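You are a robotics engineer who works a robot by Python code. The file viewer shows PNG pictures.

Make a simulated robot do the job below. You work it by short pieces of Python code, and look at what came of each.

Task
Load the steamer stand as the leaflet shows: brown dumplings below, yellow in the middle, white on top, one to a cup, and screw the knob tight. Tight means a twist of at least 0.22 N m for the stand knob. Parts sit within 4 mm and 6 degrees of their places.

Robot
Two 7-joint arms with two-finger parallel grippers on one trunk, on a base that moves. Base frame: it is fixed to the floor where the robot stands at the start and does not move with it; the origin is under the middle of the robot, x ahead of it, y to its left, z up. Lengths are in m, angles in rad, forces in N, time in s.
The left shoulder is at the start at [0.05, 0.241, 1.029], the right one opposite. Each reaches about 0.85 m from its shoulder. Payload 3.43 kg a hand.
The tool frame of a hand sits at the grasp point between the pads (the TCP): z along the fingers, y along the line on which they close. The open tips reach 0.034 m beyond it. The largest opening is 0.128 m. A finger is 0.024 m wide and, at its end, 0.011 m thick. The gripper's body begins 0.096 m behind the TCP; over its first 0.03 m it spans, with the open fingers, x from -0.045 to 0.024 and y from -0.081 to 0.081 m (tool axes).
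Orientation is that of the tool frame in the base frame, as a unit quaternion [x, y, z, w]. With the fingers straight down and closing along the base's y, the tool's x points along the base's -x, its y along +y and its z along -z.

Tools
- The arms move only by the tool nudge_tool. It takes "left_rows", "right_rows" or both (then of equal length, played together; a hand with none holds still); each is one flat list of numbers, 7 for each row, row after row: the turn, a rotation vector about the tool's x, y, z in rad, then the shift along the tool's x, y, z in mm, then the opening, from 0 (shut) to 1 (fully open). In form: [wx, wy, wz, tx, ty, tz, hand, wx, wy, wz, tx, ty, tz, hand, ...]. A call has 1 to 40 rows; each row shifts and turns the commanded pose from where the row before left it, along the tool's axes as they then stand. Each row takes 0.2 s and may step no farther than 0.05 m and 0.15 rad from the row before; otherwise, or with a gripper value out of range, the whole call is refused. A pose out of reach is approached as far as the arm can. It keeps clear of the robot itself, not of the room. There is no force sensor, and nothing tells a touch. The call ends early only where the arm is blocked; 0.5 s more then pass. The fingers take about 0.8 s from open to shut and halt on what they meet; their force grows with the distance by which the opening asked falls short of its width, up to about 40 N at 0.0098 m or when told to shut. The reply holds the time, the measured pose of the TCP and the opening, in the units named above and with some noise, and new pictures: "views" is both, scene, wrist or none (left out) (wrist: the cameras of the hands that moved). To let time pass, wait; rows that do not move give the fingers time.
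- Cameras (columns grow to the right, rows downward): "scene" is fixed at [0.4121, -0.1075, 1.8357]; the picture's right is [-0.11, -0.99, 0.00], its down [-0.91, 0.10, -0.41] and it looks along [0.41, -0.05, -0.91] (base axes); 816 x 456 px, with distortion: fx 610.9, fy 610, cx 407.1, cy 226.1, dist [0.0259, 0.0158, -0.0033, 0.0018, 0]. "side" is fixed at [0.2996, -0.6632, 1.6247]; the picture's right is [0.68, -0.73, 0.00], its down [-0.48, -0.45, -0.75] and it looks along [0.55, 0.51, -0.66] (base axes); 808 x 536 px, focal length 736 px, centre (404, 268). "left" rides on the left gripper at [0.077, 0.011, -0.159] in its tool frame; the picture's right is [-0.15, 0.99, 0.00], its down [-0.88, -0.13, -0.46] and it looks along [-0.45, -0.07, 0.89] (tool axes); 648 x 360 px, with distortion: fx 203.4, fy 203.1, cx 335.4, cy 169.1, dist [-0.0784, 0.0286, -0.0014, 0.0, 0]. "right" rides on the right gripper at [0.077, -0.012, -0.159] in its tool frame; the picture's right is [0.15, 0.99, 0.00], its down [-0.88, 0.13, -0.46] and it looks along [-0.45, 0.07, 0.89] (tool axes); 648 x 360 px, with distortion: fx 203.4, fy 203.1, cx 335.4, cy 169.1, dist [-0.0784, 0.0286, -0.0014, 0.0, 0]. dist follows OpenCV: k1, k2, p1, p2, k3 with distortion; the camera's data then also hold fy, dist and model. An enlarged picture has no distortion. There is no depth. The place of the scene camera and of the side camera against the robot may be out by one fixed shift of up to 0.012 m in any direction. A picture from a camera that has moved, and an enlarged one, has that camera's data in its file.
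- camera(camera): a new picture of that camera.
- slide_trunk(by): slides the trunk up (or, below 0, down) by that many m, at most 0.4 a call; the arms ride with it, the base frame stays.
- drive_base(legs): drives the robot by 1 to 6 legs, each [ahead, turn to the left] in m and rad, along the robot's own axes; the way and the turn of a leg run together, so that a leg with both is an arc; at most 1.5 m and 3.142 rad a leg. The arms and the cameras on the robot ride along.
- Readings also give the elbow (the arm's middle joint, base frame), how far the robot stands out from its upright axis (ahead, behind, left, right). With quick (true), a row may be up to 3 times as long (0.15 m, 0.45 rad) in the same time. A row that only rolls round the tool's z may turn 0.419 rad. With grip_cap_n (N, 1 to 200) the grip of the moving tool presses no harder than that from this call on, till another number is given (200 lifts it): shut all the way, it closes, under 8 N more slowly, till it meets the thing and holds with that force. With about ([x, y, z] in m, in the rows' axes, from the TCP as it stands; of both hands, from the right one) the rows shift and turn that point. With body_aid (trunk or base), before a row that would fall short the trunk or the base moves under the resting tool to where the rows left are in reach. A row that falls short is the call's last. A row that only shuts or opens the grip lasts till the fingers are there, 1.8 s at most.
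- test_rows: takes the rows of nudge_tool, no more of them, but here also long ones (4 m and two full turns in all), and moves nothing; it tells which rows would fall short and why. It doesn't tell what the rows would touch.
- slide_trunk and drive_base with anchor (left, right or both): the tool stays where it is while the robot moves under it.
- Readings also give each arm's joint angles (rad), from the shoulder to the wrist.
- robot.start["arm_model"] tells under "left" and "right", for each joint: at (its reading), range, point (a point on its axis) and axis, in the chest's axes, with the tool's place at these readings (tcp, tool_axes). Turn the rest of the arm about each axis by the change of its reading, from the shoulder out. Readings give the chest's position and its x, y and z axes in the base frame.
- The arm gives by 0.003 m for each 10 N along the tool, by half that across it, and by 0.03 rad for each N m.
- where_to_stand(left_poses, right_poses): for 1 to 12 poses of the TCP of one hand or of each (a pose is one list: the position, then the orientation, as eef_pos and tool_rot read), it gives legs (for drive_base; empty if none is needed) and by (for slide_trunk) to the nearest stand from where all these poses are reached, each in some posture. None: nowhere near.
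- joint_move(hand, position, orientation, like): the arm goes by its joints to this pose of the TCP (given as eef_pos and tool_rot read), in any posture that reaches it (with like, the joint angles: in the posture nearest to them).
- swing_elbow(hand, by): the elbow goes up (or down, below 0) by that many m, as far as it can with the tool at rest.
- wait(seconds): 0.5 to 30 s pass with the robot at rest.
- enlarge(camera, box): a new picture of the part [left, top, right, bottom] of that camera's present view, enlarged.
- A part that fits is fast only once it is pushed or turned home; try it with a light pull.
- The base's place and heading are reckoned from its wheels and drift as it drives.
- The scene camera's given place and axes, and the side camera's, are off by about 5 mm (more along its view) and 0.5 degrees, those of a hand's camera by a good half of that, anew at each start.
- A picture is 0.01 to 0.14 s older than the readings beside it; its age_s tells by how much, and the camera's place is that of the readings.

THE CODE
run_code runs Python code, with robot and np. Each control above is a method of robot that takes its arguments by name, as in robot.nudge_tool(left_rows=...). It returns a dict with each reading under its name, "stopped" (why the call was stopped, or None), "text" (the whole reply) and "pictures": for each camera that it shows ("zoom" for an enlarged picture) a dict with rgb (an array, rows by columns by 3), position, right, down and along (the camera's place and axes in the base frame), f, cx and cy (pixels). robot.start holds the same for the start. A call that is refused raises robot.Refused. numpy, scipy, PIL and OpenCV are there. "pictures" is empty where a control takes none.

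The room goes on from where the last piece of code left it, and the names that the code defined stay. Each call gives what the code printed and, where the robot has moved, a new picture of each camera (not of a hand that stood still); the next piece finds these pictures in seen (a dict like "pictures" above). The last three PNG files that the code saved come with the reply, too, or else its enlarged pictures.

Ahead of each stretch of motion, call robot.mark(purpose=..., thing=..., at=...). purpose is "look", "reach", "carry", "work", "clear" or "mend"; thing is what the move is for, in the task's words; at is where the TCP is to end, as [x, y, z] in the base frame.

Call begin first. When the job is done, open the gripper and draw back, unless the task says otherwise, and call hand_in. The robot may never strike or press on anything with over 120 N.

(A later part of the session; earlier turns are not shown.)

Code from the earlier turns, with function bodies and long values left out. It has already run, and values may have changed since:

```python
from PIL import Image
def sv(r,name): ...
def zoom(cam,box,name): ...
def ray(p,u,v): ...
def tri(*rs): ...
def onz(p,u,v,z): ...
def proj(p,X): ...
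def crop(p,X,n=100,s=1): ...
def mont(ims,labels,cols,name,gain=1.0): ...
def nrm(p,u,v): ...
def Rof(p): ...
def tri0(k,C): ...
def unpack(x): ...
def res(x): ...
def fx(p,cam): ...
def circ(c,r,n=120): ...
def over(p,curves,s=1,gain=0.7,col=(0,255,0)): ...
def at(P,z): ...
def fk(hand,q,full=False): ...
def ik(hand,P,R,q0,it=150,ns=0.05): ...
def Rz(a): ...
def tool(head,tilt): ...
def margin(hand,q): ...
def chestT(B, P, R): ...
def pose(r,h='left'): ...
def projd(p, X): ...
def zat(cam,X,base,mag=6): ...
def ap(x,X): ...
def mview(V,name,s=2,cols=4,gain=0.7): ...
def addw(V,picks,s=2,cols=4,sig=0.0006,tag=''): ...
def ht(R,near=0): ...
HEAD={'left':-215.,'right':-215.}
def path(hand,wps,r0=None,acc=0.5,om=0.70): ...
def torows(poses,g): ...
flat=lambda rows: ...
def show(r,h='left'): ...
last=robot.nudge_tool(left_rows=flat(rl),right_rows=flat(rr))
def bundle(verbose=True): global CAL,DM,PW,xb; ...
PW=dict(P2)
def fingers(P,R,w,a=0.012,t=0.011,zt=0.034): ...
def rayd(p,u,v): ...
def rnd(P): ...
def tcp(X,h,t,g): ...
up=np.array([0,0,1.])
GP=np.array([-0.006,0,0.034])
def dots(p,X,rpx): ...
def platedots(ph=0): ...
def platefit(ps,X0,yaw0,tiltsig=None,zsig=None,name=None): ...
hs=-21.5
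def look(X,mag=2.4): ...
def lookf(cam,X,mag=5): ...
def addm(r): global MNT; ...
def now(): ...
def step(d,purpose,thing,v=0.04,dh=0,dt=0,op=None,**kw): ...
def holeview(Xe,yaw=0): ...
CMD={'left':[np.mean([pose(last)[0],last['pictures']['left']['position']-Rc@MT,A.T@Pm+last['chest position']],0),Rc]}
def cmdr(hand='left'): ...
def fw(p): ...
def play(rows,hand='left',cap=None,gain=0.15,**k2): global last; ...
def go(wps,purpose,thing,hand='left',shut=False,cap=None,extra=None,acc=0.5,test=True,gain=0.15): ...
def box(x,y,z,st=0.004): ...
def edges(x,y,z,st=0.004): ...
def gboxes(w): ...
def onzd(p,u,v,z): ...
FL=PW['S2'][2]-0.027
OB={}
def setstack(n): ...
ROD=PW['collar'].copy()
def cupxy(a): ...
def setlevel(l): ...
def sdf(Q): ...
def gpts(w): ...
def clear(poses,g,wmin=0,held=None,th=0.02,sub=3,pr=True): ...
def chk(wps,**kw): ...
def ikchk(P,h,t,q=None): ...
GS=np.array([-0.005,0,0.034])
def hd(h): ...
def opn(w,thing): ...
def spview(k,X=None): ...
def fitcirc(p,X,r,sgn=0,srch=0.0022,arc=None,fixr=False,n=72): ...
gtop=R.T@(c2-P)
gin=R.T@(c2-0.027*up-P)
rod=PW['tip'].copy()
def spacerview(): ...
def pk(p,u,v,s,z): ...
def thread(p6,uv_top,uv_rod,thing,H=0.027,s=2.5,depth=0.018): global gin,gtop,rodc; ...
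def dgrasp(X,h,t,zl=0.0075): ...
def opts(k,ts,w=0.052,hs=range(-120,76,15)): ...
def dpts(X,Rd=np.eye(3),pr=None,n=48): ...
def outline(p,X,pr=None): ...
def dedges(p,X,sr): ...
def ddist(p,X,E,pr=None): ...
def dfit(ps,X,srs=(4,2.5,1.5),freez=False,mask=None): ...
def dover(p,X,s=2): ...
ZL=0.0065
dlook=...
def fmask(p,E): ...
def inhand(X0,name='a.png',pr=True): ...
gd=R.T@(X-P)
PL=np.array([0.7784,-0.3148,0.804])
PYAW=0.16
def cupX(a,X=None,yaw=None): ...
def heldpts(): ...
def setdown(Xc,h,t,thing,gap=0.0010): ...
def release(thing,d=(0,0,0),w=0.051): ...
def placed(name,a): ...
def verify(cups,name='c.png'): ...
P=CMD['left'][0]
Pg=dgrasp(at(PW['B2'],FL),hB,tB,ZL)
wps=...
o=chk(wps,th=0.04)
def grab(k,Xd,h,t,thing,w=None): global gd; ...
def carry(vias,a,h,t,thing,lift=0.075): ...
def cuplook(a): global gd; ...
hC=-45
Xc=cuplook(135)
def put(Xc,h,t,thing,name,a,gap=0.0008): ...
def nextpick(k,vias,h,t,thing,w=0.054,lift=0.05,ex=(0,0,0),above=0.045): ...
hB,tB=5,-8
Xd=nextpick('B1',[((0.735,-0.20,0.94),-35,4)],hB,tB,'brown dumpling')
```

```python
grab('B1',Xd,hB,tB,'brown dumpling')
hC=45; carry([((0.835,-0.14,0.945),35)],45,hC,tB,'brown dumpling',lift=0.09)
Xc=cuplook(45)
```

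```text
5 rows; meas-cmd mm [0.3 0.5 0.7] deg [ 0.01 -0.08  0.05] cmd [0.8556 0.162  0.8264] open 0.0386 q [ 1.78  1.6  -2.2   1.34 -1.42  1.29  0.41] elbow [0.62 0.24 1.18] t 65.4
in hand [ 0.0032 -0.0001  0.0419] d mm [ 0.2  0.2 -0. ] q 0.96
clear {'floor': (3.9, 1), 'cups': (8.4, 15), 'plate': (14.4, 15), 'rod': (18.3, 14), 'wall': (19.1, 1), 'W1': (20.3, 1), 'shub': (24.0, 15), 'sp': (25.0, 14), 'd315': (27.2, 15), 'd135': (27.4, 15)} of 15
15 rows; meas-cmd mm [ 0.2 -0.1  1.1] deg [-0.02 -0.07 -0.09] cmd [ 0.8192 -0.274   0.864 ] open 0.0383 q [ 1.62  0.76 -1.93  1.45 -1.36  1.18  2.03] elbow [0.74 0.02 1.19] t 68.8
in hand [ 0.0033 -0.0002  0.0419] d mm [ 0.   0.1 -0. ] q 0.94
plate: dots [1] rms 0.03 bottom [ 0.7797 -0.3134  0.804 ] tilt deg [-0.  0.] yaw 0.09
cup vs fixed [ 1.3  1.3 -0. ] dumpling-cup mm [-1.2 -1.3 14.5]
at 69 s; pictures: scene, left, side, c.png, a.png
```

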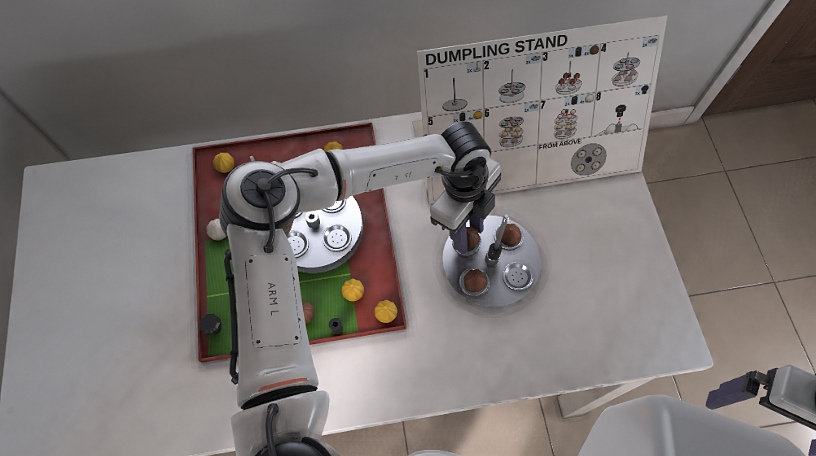

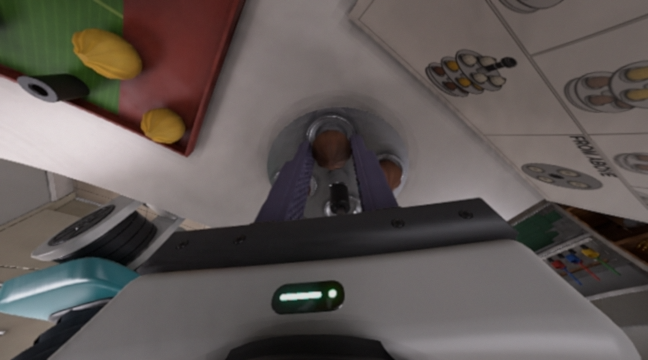

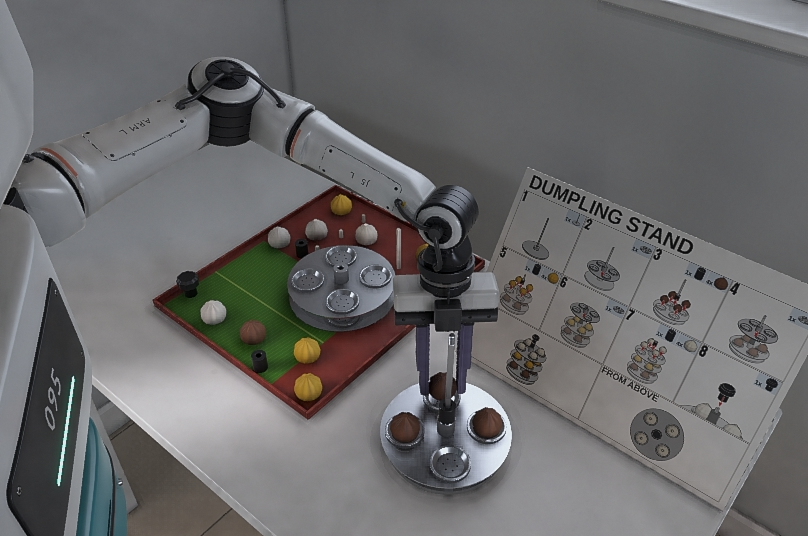

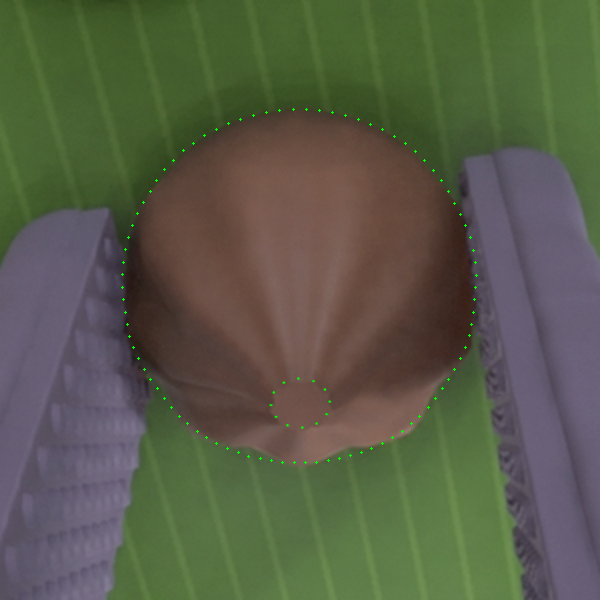

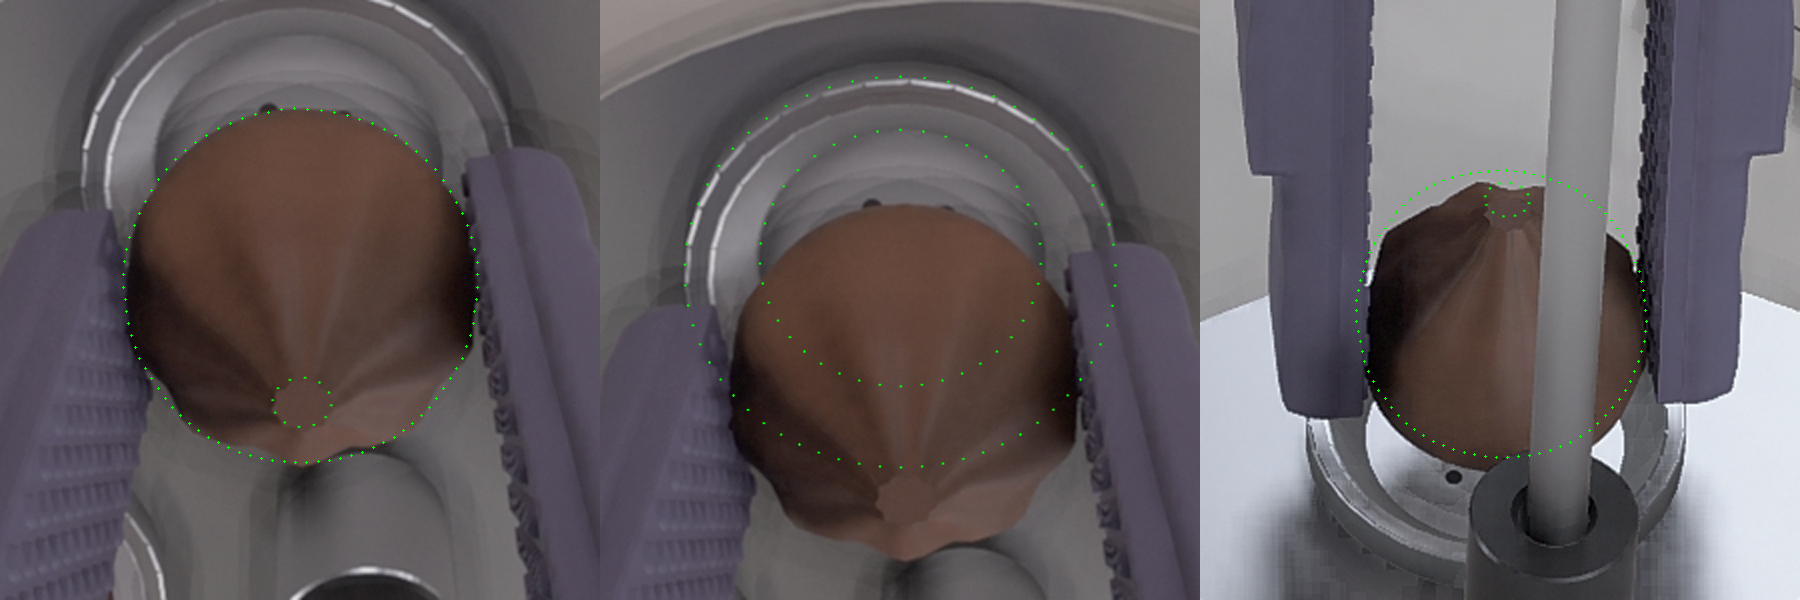

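```python
put(Xc+0.0006*up,hC,tB,'brown dumpling','d45',45)
hB,tB=25,8
Xd=nextpick('B3',[((0.815,-0.20,0.935),42,-6)],hB,tB,'brown dumpling',ex=(0.002,0.002,0)); verify([315,135,45])
```

```text
3 rows; meas-cmd mm [-0.4 -1.2  0.2] deg [ 0.03 -0.17 -0.09] cmd [ 0.8201 -0.2732  0.8514] open 0.0383 q [ 1.59  0.75 -1.94  1.43 -1.38  1.16  2.02] elbow [0.74 0.01 1.18] t 69.9
1 rows; meas-cmd mm [-0.3 -1.   0. ] deg [ 0.02 -0.14 -0.07] cmd [ 0.82   -0.2734  0.8514] open 0.0505 q [ 1.59  0.75 -1.94  1.43 -1.38  1.16  2.02] elbow [0.74 0.01 1.18] t 70.6
clear {'d45': (4.6, 1), 'cups': (7.0, 1), 'plate': (12.5, 1), 'rod': (19.3, 1), 'B3': (22.4, 11), 'd315': (25.2, 1), 'd135': (25.8, 1)} of 11
11 rows; meas-cmd mm [-3.1 -0.8 -2.4] deg [-0.02  0.13 -0.35] cmd [0.7269 0.0283 0.8714] open 0.0533 q [ 1.76  1.84 -2.07  2.34 -1.97  1.38  1.61] elbow [0.56 0.28 1.16] t 73.3
B3 fit [0.7295 0.03   0.7846] d mm [0.1 0.5 0. ] q 0.94
cup 315 off mm [-0.1 -0.5 -0. ] q 0.88
cup 135 off mm [-0.5 -0.8 -0. ] q 0.86
cup 45 off mm [-0.4 -0.4 -0. ] q 0.89
at 73 s; pictures: scene, left, side, a.png, c.png
```

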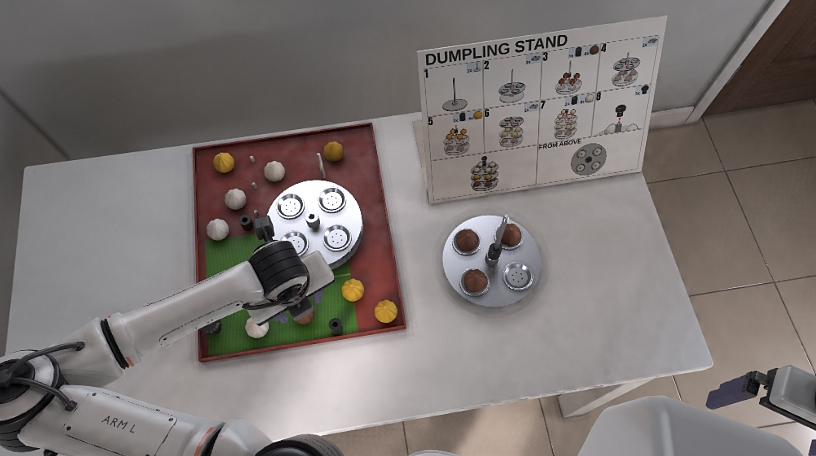

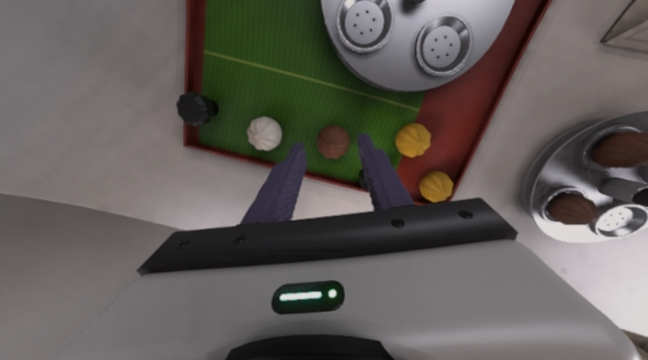

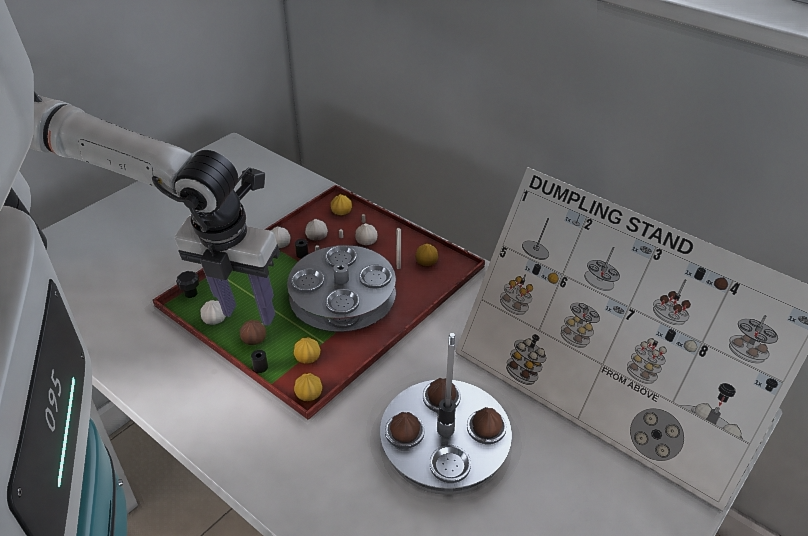

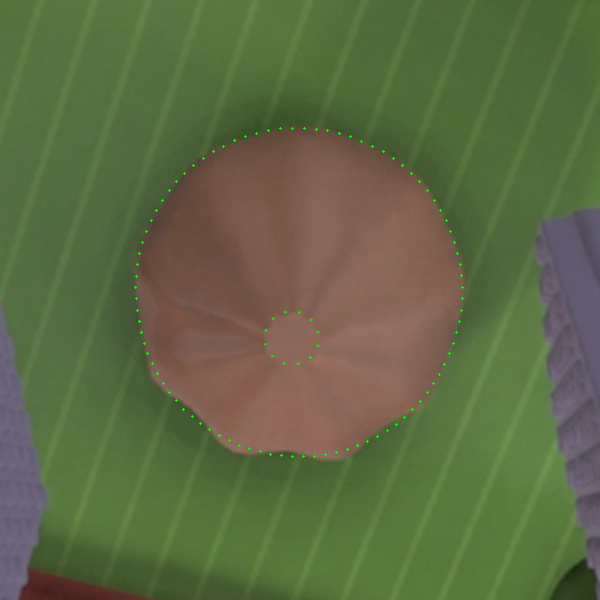

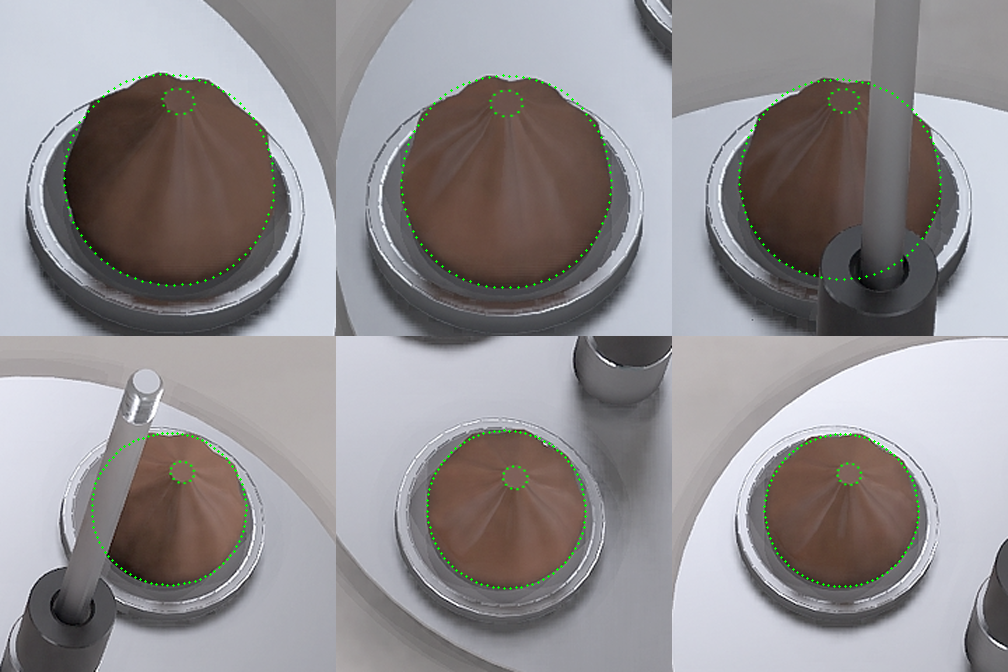

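```python
grab('B3',Xd,hB,tB,'brown dumpling')
hC=45; carry([((0.705,-0.22,0.94),32),((0.712,-0.335,0.94),43)],225,hC,tB,'brown dumpling')
Xc=cuplook(225)
```

```text
5 rows; meas-cmd mm [-0.4  1.2  0.4] deg [0.08 0.02 0.26] cmd [0.727  0.0288 0.8264] open 0.0386 q [ 1.69  1.78 -2.17  2.27 -2.07  1.23  1.67] elbow [0.58 0.26 1.17] t 76.5
in hand [-0.0032 -0.0001  0.0419] d mm [-0.2  0.3 -0. ] q 0.93
clear {'floor': (4.1, 1), 'cups': (8.4, 14), 'plate': (14.4, 14), 'shub': (22.3, 14), 'sp': (23.3, 13), 'W4': (27.0, 1), 'd315': (27.3, 14), 'd135': (27.3, 14), 'wall': (27.5, 1), 'rod': (28.3, 10), 'S3': (28.4, 1)} of 14
14 rows; meas-cmd mm [ 2.7 -0.2  0.8] deg [ 0.05 -0.05  0.16] cmd [ 0.7378 -0.3558  0.8639] open 0.0386 q [ 1.59  0.41 -1.88  1.5  -1.62  1.38  2.5 ] elbow [ 0.73 -0.09  1.18] t 79.7
in hand [-0.0033  0.0001  0.0419] d mm [ 0.1 -0.2  0. ] q 0.96
plate: dots [1] rms 0.06 bottom [ 0.7756 -0.3132  0.804 ] tilt deg [0. 0.] yaw 3.48
cup vs fixed [-0.5 -0.6  0. ] dumpling-cup mm [ 1.9  0.3 14.4]
at 80 s; pictures: scene, left, side, c.png, a.png
```

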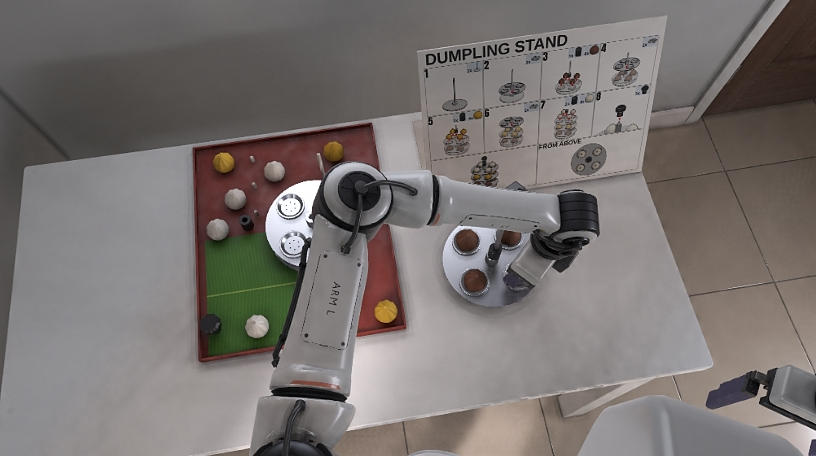

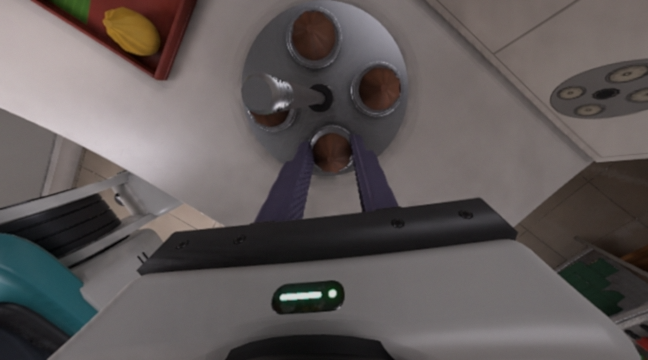

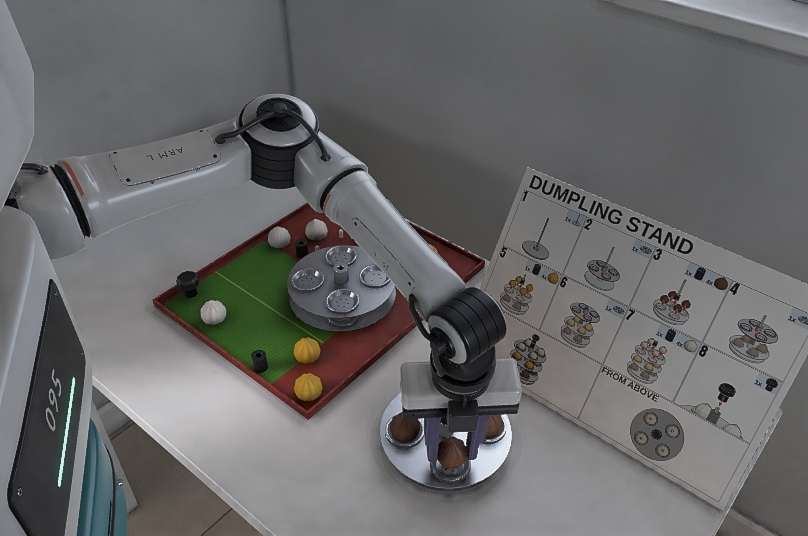

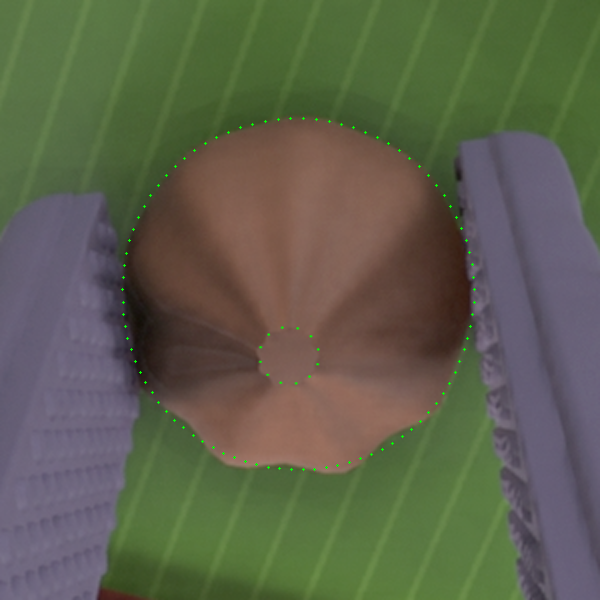

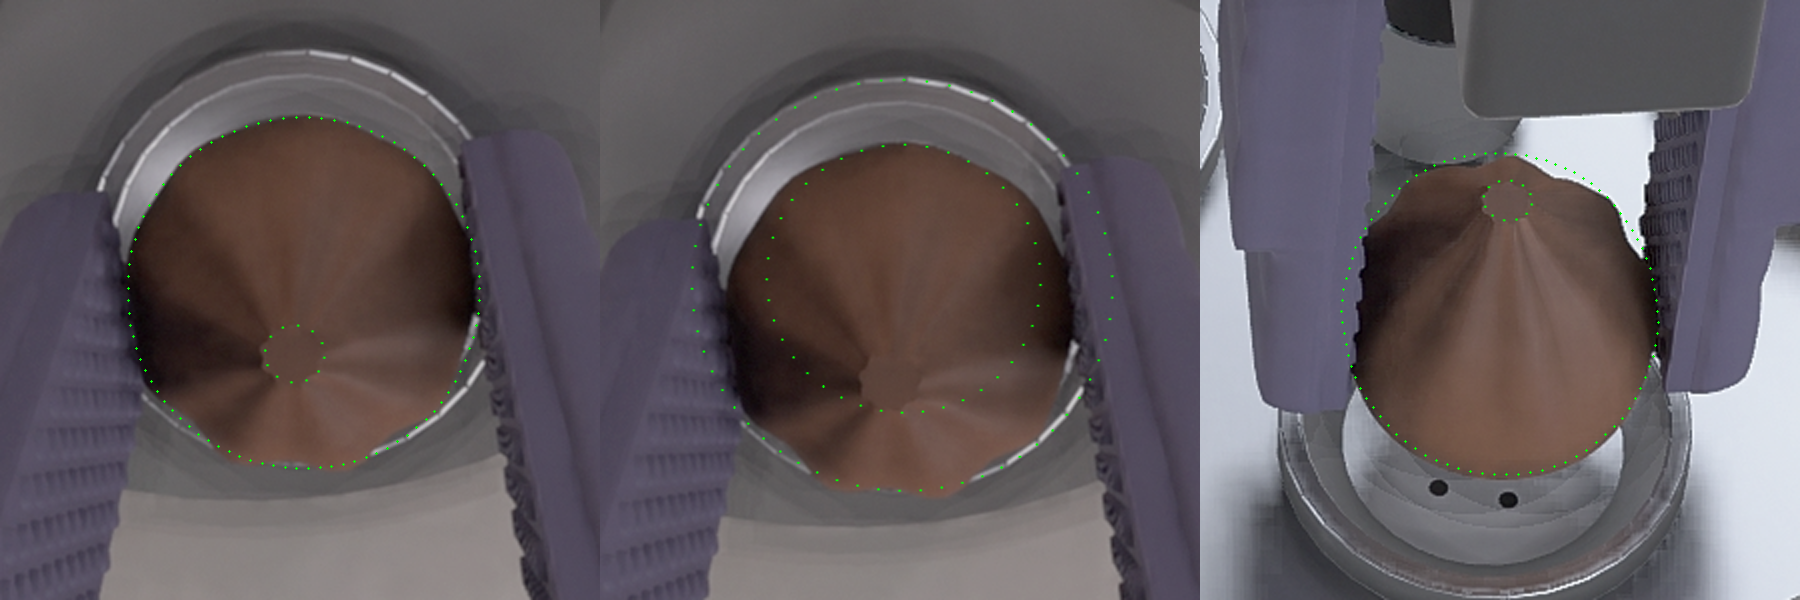

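```python
put(Xc+0.0005*up,hC,tB,'brown dumpling','d225',225)
P=CMD['left'][0]; hp,tp=-20,25; Xb=at(PW['hub'],FL+0.030)
Pg=tcp(Xb+0.012*up,hp,tp,GP)
wps=[(P+[-0.002,-0.002,0.055],45,8,0.13,0.02,None),(np.array([0.708,-0.335,0.945]),43,8,0.2,0.03,None),(np.array([0.72,-0.20,0.96]),20,14,0.24,0.08,0.04),(Pg+0.075*up-0.015*hd(hp),hp,tp,0.24,0.03,None),(Pg+0.04*up,hp,tp,0.2,0,None)]
o=chk(wps,th=0.03); bad={k:v for k,v in o.items() if v[1]>3 and v[0]<6}
if not bad:
    go(wps,'reach','second steamer plate',gain=0.5)
    Xp,Rp=platefit([look(Xb,2.4)],Xb,1.5,name='a.png')
    verify([315,135,45,225])
```

```text
3 rows; meas-cmd mm [ 0.6 -0.6  0.4] deg [ 0.06 -0.05  0.05] cmd [ 0.7374 -0.356   0.8512] open 0.0386 q [ 1.56  0.4  -1.89  1.49 -1.64  1.37  2.51] elbow [ 0.73 -0.1   1.18] t 80.6
1 rows; meas-cmd mm [ 0.5 -0.4  0.3] deg [ 0.05 -0.04  0.04] cmd [ 0.7376 -0.3561  0.8513] open 0.0507 q [ 1.56  0.4  -1.89  1.49 -1.64  1.36  2.51] elbow [ 0.73 -0.1   1.18] t 81.4
clear {'d225': (4.7, 1), 'cups': (6.6, 1), 'plate': (12.3, 1), 'hub': (21.3, 14), 'rod': (23.9, 1), 'd315': (25.0, 1), 'd135': (25.2, 1)} of 14
14 rows; meas-cmd mm [-1.1  0.3 -0.7] deg [-0.16  0.06  0.03] cmd [ 0.8829 -0.0009  0.8999] open 0.0399 q [ 1.76  1.7  -1.99  1.99 -1.96  1.01  0.68] elbow [0.6  0.25 1.18] t 85.2
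plate: dots [18] rms 0.59 bottom [ 0.8925 -0.0043  0.8155] tilt deg [0.11 0.07] yaw 1.67
cup 315 off mm [-0.1 -0.5 -0. ] q 0.87
cup 135 off mm [-0.4 -0.8 -0. ] q 0.85
cup 45 off mm [-0.4 -0.4 -0. ] q 0.89
cup 225 off mm [-1.3 -0.9 -0. ] q 0.91
at 85 s; pictures: scene, left, side, a.png, c.png
```

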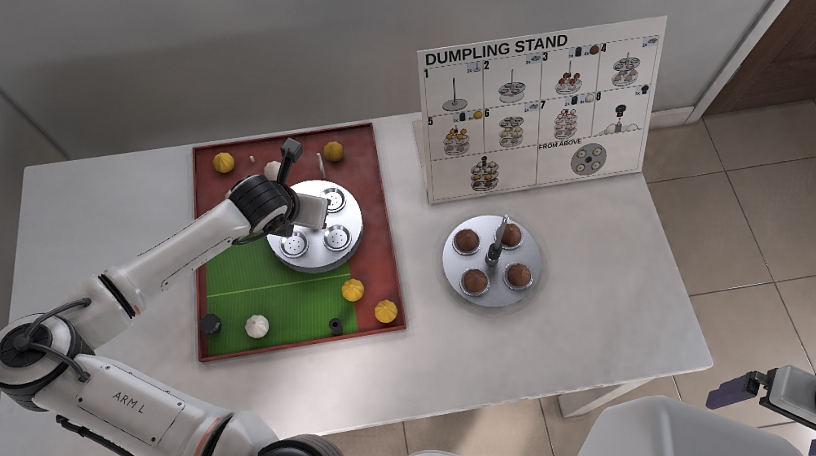

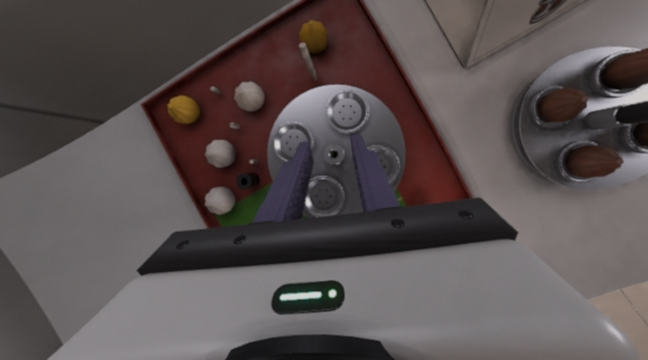

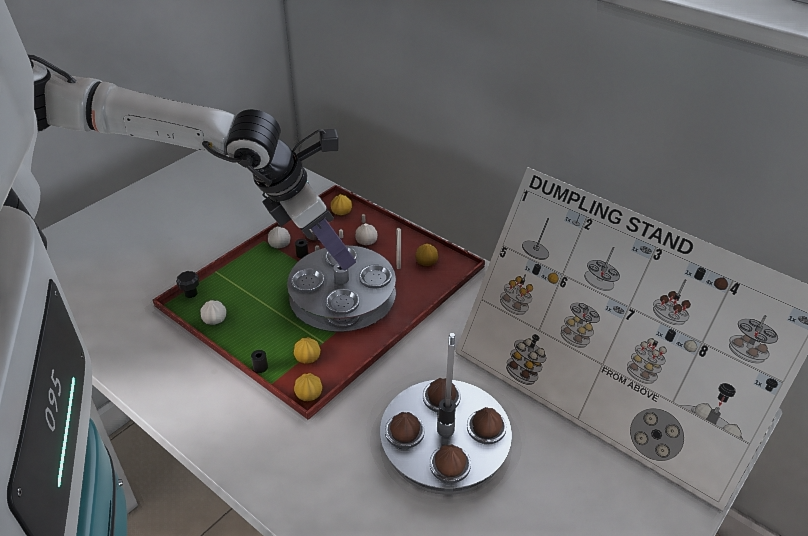

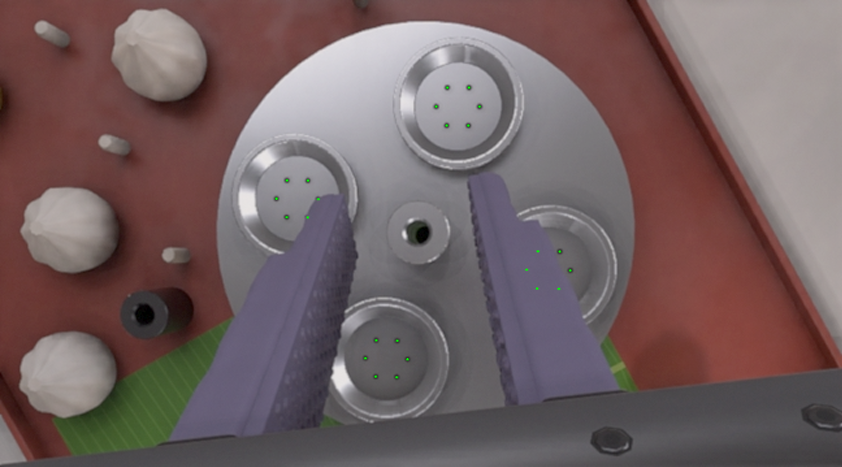

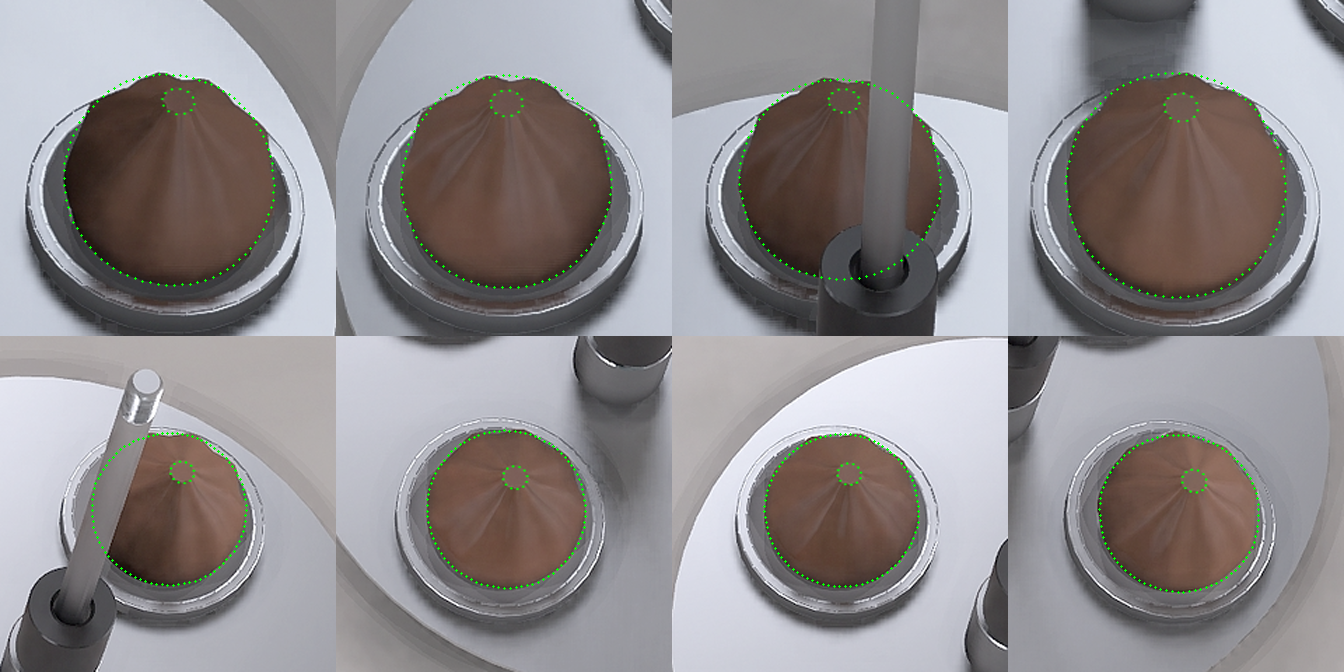

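```python
def plate_up(Xp,Xb,thing,n):
    global gin,gtop,hs
    Pg=tcp(at(Xp,Xb[2]+0.0122),hp,tp,GP)
    go([(Pg+0.022*up,hp,tp,0.1,0.005,0.038),(Pg,hp,tp,0.05,0,None)],'reach',thing,shut=True,cap=30,gain=0.1)
    assert 0.02<last['left_opening']<0.025
    X,Rp=platefit([look(Xb,2.4)],Xp,1.5); P,R=CMD['left']; gin=R.T@(X-0.001*up-P); gtop=R.T@(X+0.029*up-P); print(gin)
    hs=hp-np.degrees(np.arctan2(Rp[1,0],Rp[0,0]))+PYAW; setstack(n)
    Pa=tcp(rod+[0.001,0,0.007],hs,tp,gin)
    wps=[(P+0.09*up,hp,tp,0.14,0.05,None),(np.r_[P[:2]+0.35*(Pa[:2]-P[:2]),Pa[2]+0.02],hp,tp,0.2,0.07,None),(Pa+0.02*up,hs,tp,0.2,0.018,None),(Pa,hs,tp,0.05,0,None)]
    held=(np.vstack([circ(X,r,60) for r in (0.087,0.07,0.05,0.03)])-P)@R
    o=chk(wps,wmin=0.022,held=held,th=0.03); bad={k:v for k,v in o.items() if v[1]>2 and v[0]<6}
    if bad: raise Exception(bad)
    go(wps,'carry',thing,acc=0.35,gain=0.4)
def plateview():
    global gin,gtop
    P,R=CMD['left']; Xe=P+R@gin; Xp,Rp=platefit([look(Xe,2.4)],Xe,0)
    X2,_=platefit([lookf('side',Xe,4),lookf('scene',Xe,4)],Xe,0); print('fixed cams: off rod mm',(X2-rod)*1000)
    Xt=P+R@gtop; p6=crop(look(Xt,6),Xt,110)
    Image.fromarray(np.hstack([over(p6,[],2.5,0.6),over(p6,[circ(at(Xe,rod[2]),0.003,24),circ(Xt,0.0055,30)],2.5,0.6)])).save('a.png')
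    return p6,Rp,X2
plate_up(Xp,Xb,'second steamer plate',1); p6,Rp,X2=plateview()
```

```text
5 rows; meas-cmd mm [ 1.3 -0.1  1.6] deg [-0.06  0.15  0.16] cmd [ 0.8841 -0.0013  0.8601] open 0.0221 q [ 1.68  1.65 -2.05  1.94 -2.02  0.89  0.73] elbow [0.61 0.25 1.18] t 87.0
plate: dots [22] rms 0.96 bottom [ 0.8914 -0.0036  0.8146] tilt deg [ 0.06 -0.01] yaw 1.72
[-0.0129 -0.0002  0.0455]
clear {'hub': (13.8, 1), 'rod': (19.3, 14), 'lpeg': (23.8, 2), 'stack': (24.0, 1)} of 14
15 rows; meas-cmd mm [-0.6 -0.4 -1.1] deg [ 0.08  0.05 -0.04] cmd [ 0.7724 -0.3133  1.0459] open 0.022 q [ 1.95  0.74 -1.79  1.98 -1.74  1.45  1.48] elbow [0.73 0.02 1.27] t 90.4
plate: dots [21] rms 0.39 bottom [ 0.7794 -0.316   0.9998] tilt deg [ 0.21 -0.17] yaw 0.03
plate: dots [18, 10] rms 0.69 bottom [ 0.777  -0.3155  0.9984] tilt deg [ 0.13 -0.19] yaw 0.01
fixed cams: off rod mm [-1.5206  0.3819  6.2424]
at 90 s; pictures: scene, left, side, a.png
```

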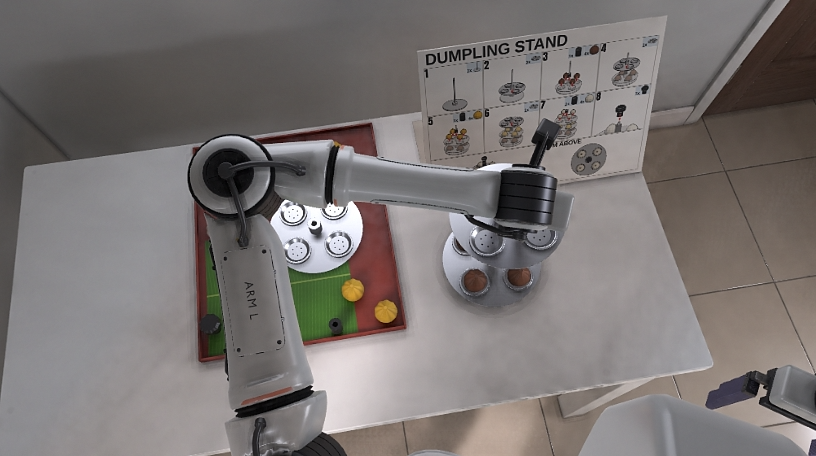

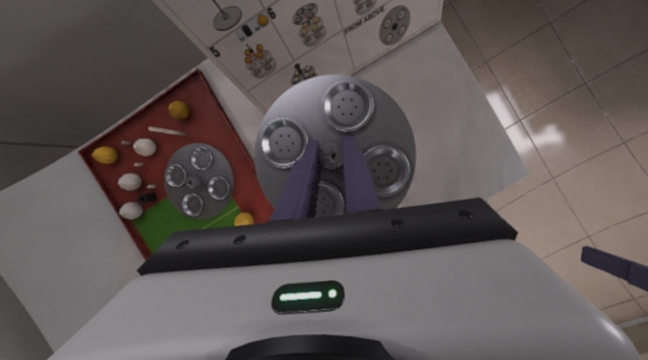

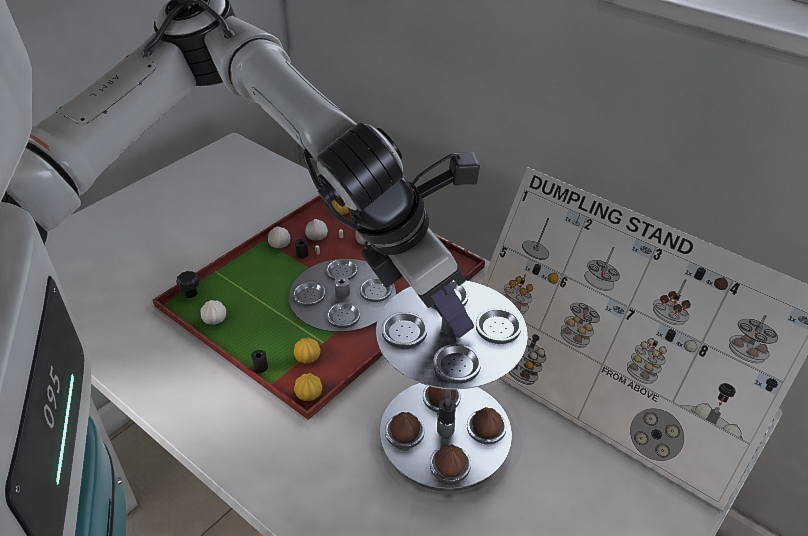

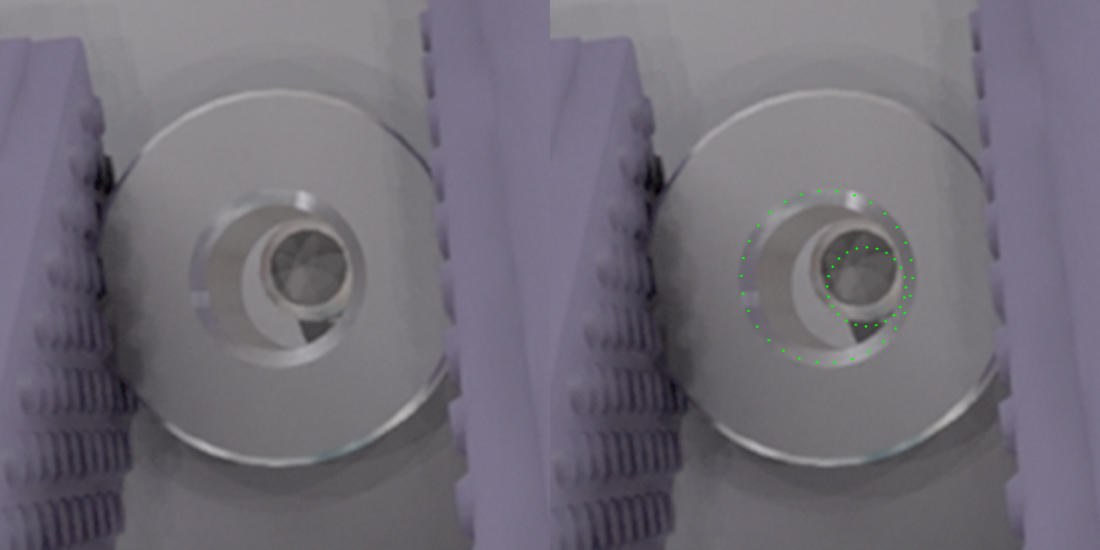

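```python
TILT=tp
thread(p6,(278,278),(310,268),'second steamer plate',H=0.030,depth=0.035)
p6,Rp,X2=plateview()
```

```text
offset mm [ 1.5718 -0.2258 -6.575 ] rod vs fixed [ 2.1721 -0.431   0.    ]
8 rows; meas-cmd mm [-0.  -0.7  0.1] deg [ 0.23  0.28 -0.  ] cmd [ 0.7737 -0.3137  1.0039] open 0.022 q [ 1.87  0.74 -1.83  1.98 -1.83  1.4   1.51] elbow [0.74 0.02 1.26] t 92.5
plate: dots [21] rms 0.37 bottom [ 0.7807 -0.3162  0.9582] tilt deg [0.62 0.29] yaw 0.17
plate: dots [18, 9] rms 0.64 bottom [ 0.779 -0.316  0.958] tilt deg [0.35 0.15] yaw 0.04
fixed cams: off rod mm [  0.5523  -0.1591 -34.1498]
at 92 s; pictures: scene, left, side, a.png
```

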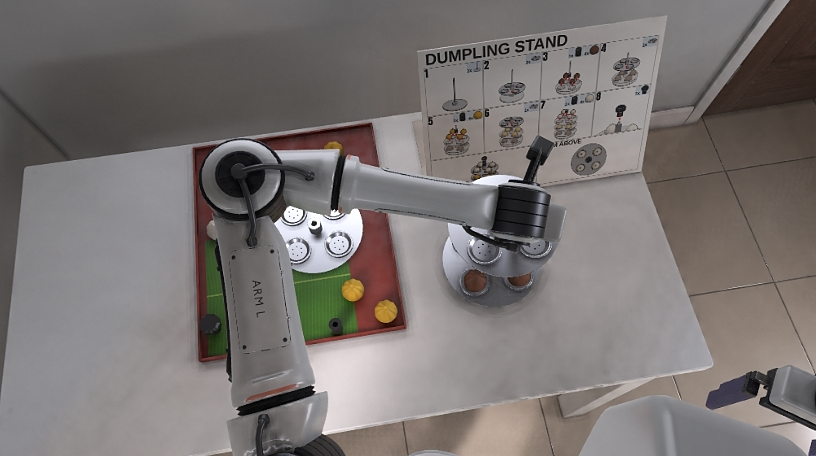

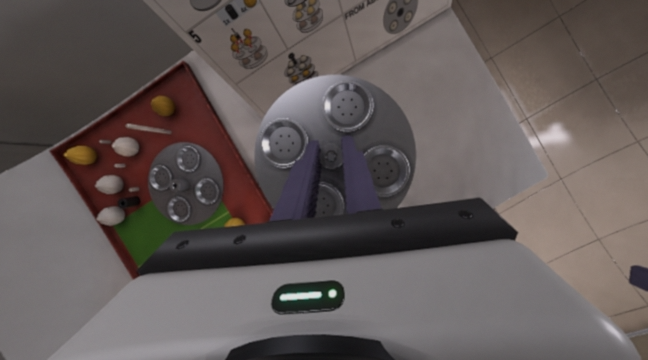

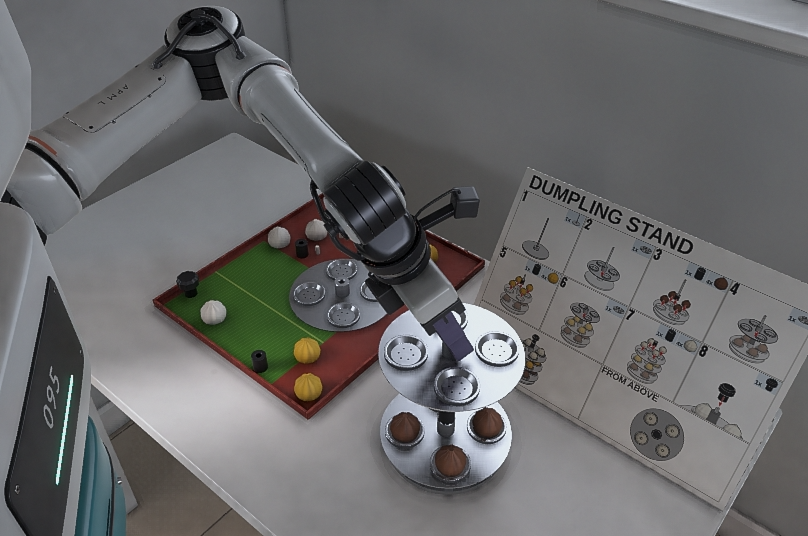

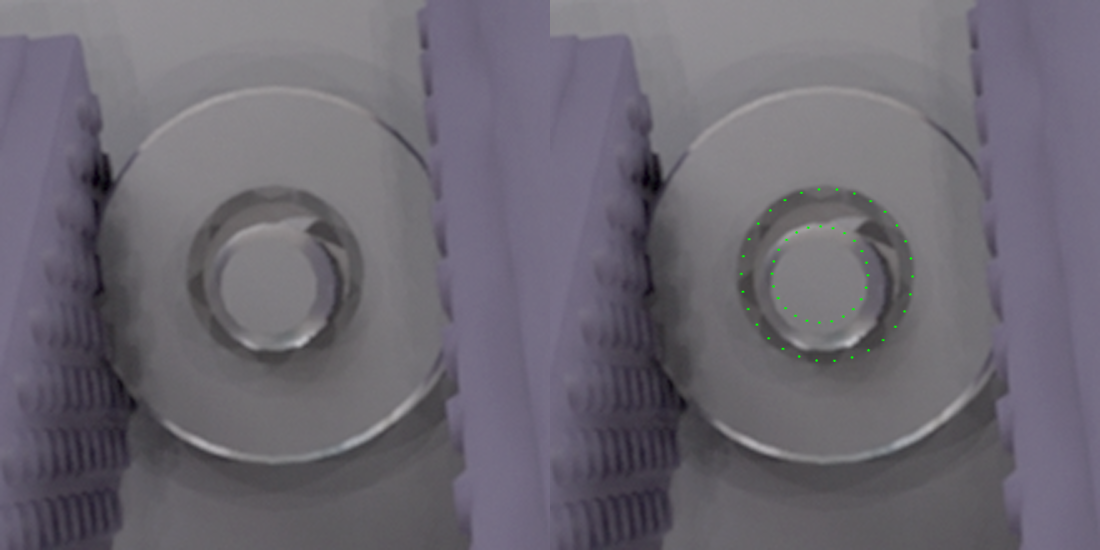

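```python
def slide(dz,dxy,h,t,thing):
    P=CMD['left'][0]; Pe=P+[dxy[0],dxy[1],dz]
    wps=[(Pe+0.01*up,h,t,0.09,0.004,None),(Pe,h,t,0.02,0,None)]
    if dz<-0.04: wps=[(P+[dxy[0],dxy[1],-0.02],h,t,0.09,0.01,None)]+wps
    o=chk(wps,wmin=0.022); assert o.get('rod',(99,))[0]>4
    go(wps,'carry',thing,gain=0.2,acc=0.3)
slide(0.8614-X2[2],(-0.0005,0.0002),hs,tp,'second steamer plate')
Xe=at(ROD,0.861); X2,R2=platefit([lookf('side',Xe,4),lookf('scene',Xe,4)],Xe,0); print((X2-Xe)*1000)
for h in range(-80,-49,5):
    P=tcp(at(PW['S1'],FL+0.008),h,25,GS); o=clear([(P,tool(h,25))],[0.034/0.128],sub=1,pr=False,th=0.03); o.pop('S1',0); o.pop('floor',0); print(h,list(o.items())[:3])
```

```text
clear {'rod': (6.9, 1), 'sp': (10.9, 8)} of 8
8 rows; meas-cmd mm [0.7 1.1 1.9] deg [ 0.14 -0.07  0.1 ] cmd [ 0.7732 -0.3137  0.9073] open 0.022 q [ 1.7   0.72 -1.95  1.97 -2.05  1.26  1.62] elbow [0.74 0.   1.21] t 94.2
plate: dots [18, 4] rms 0.79 bottom [ 0.7793 -0.3154  0.8629] tilt deg [0.25 0.02] yaw -0.03
[0.9045 0.505  1.9224]
-80 [('peg2', (2.1, 0)), ('W2', (5.4, 0)), ('W1', (16.0, 0))]
-75 [('peg2', (3.7, 0)), ('W2', (7.1, 0)), ('W1', (14.1, 0))]
-70 [('peg2', (5.5, 0)), ('W2', (8.5, 0)), ('W1', (12.4, 0))]
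-65 [('peg2', (7.5, 0)), ('W2', (8.3, 0)), ('W1', (11.0, 0))]
-60 [('W2', (7.7, 0)), ('peg2', (9.4, 0)), ('W1', (9.5, 0))]
-55 [('W2', (6.7, 0)), ('W1', (7.8, 0)), ('peg2', (11.4, 0))]
-50 [('W2', (5.5, 0)), ('W1', (6.2, 0)), ('peg2', (13.4, 0))]
at 94 s; pictures: scene, left, side, 353_zoom.png, 354_zoom.png
```

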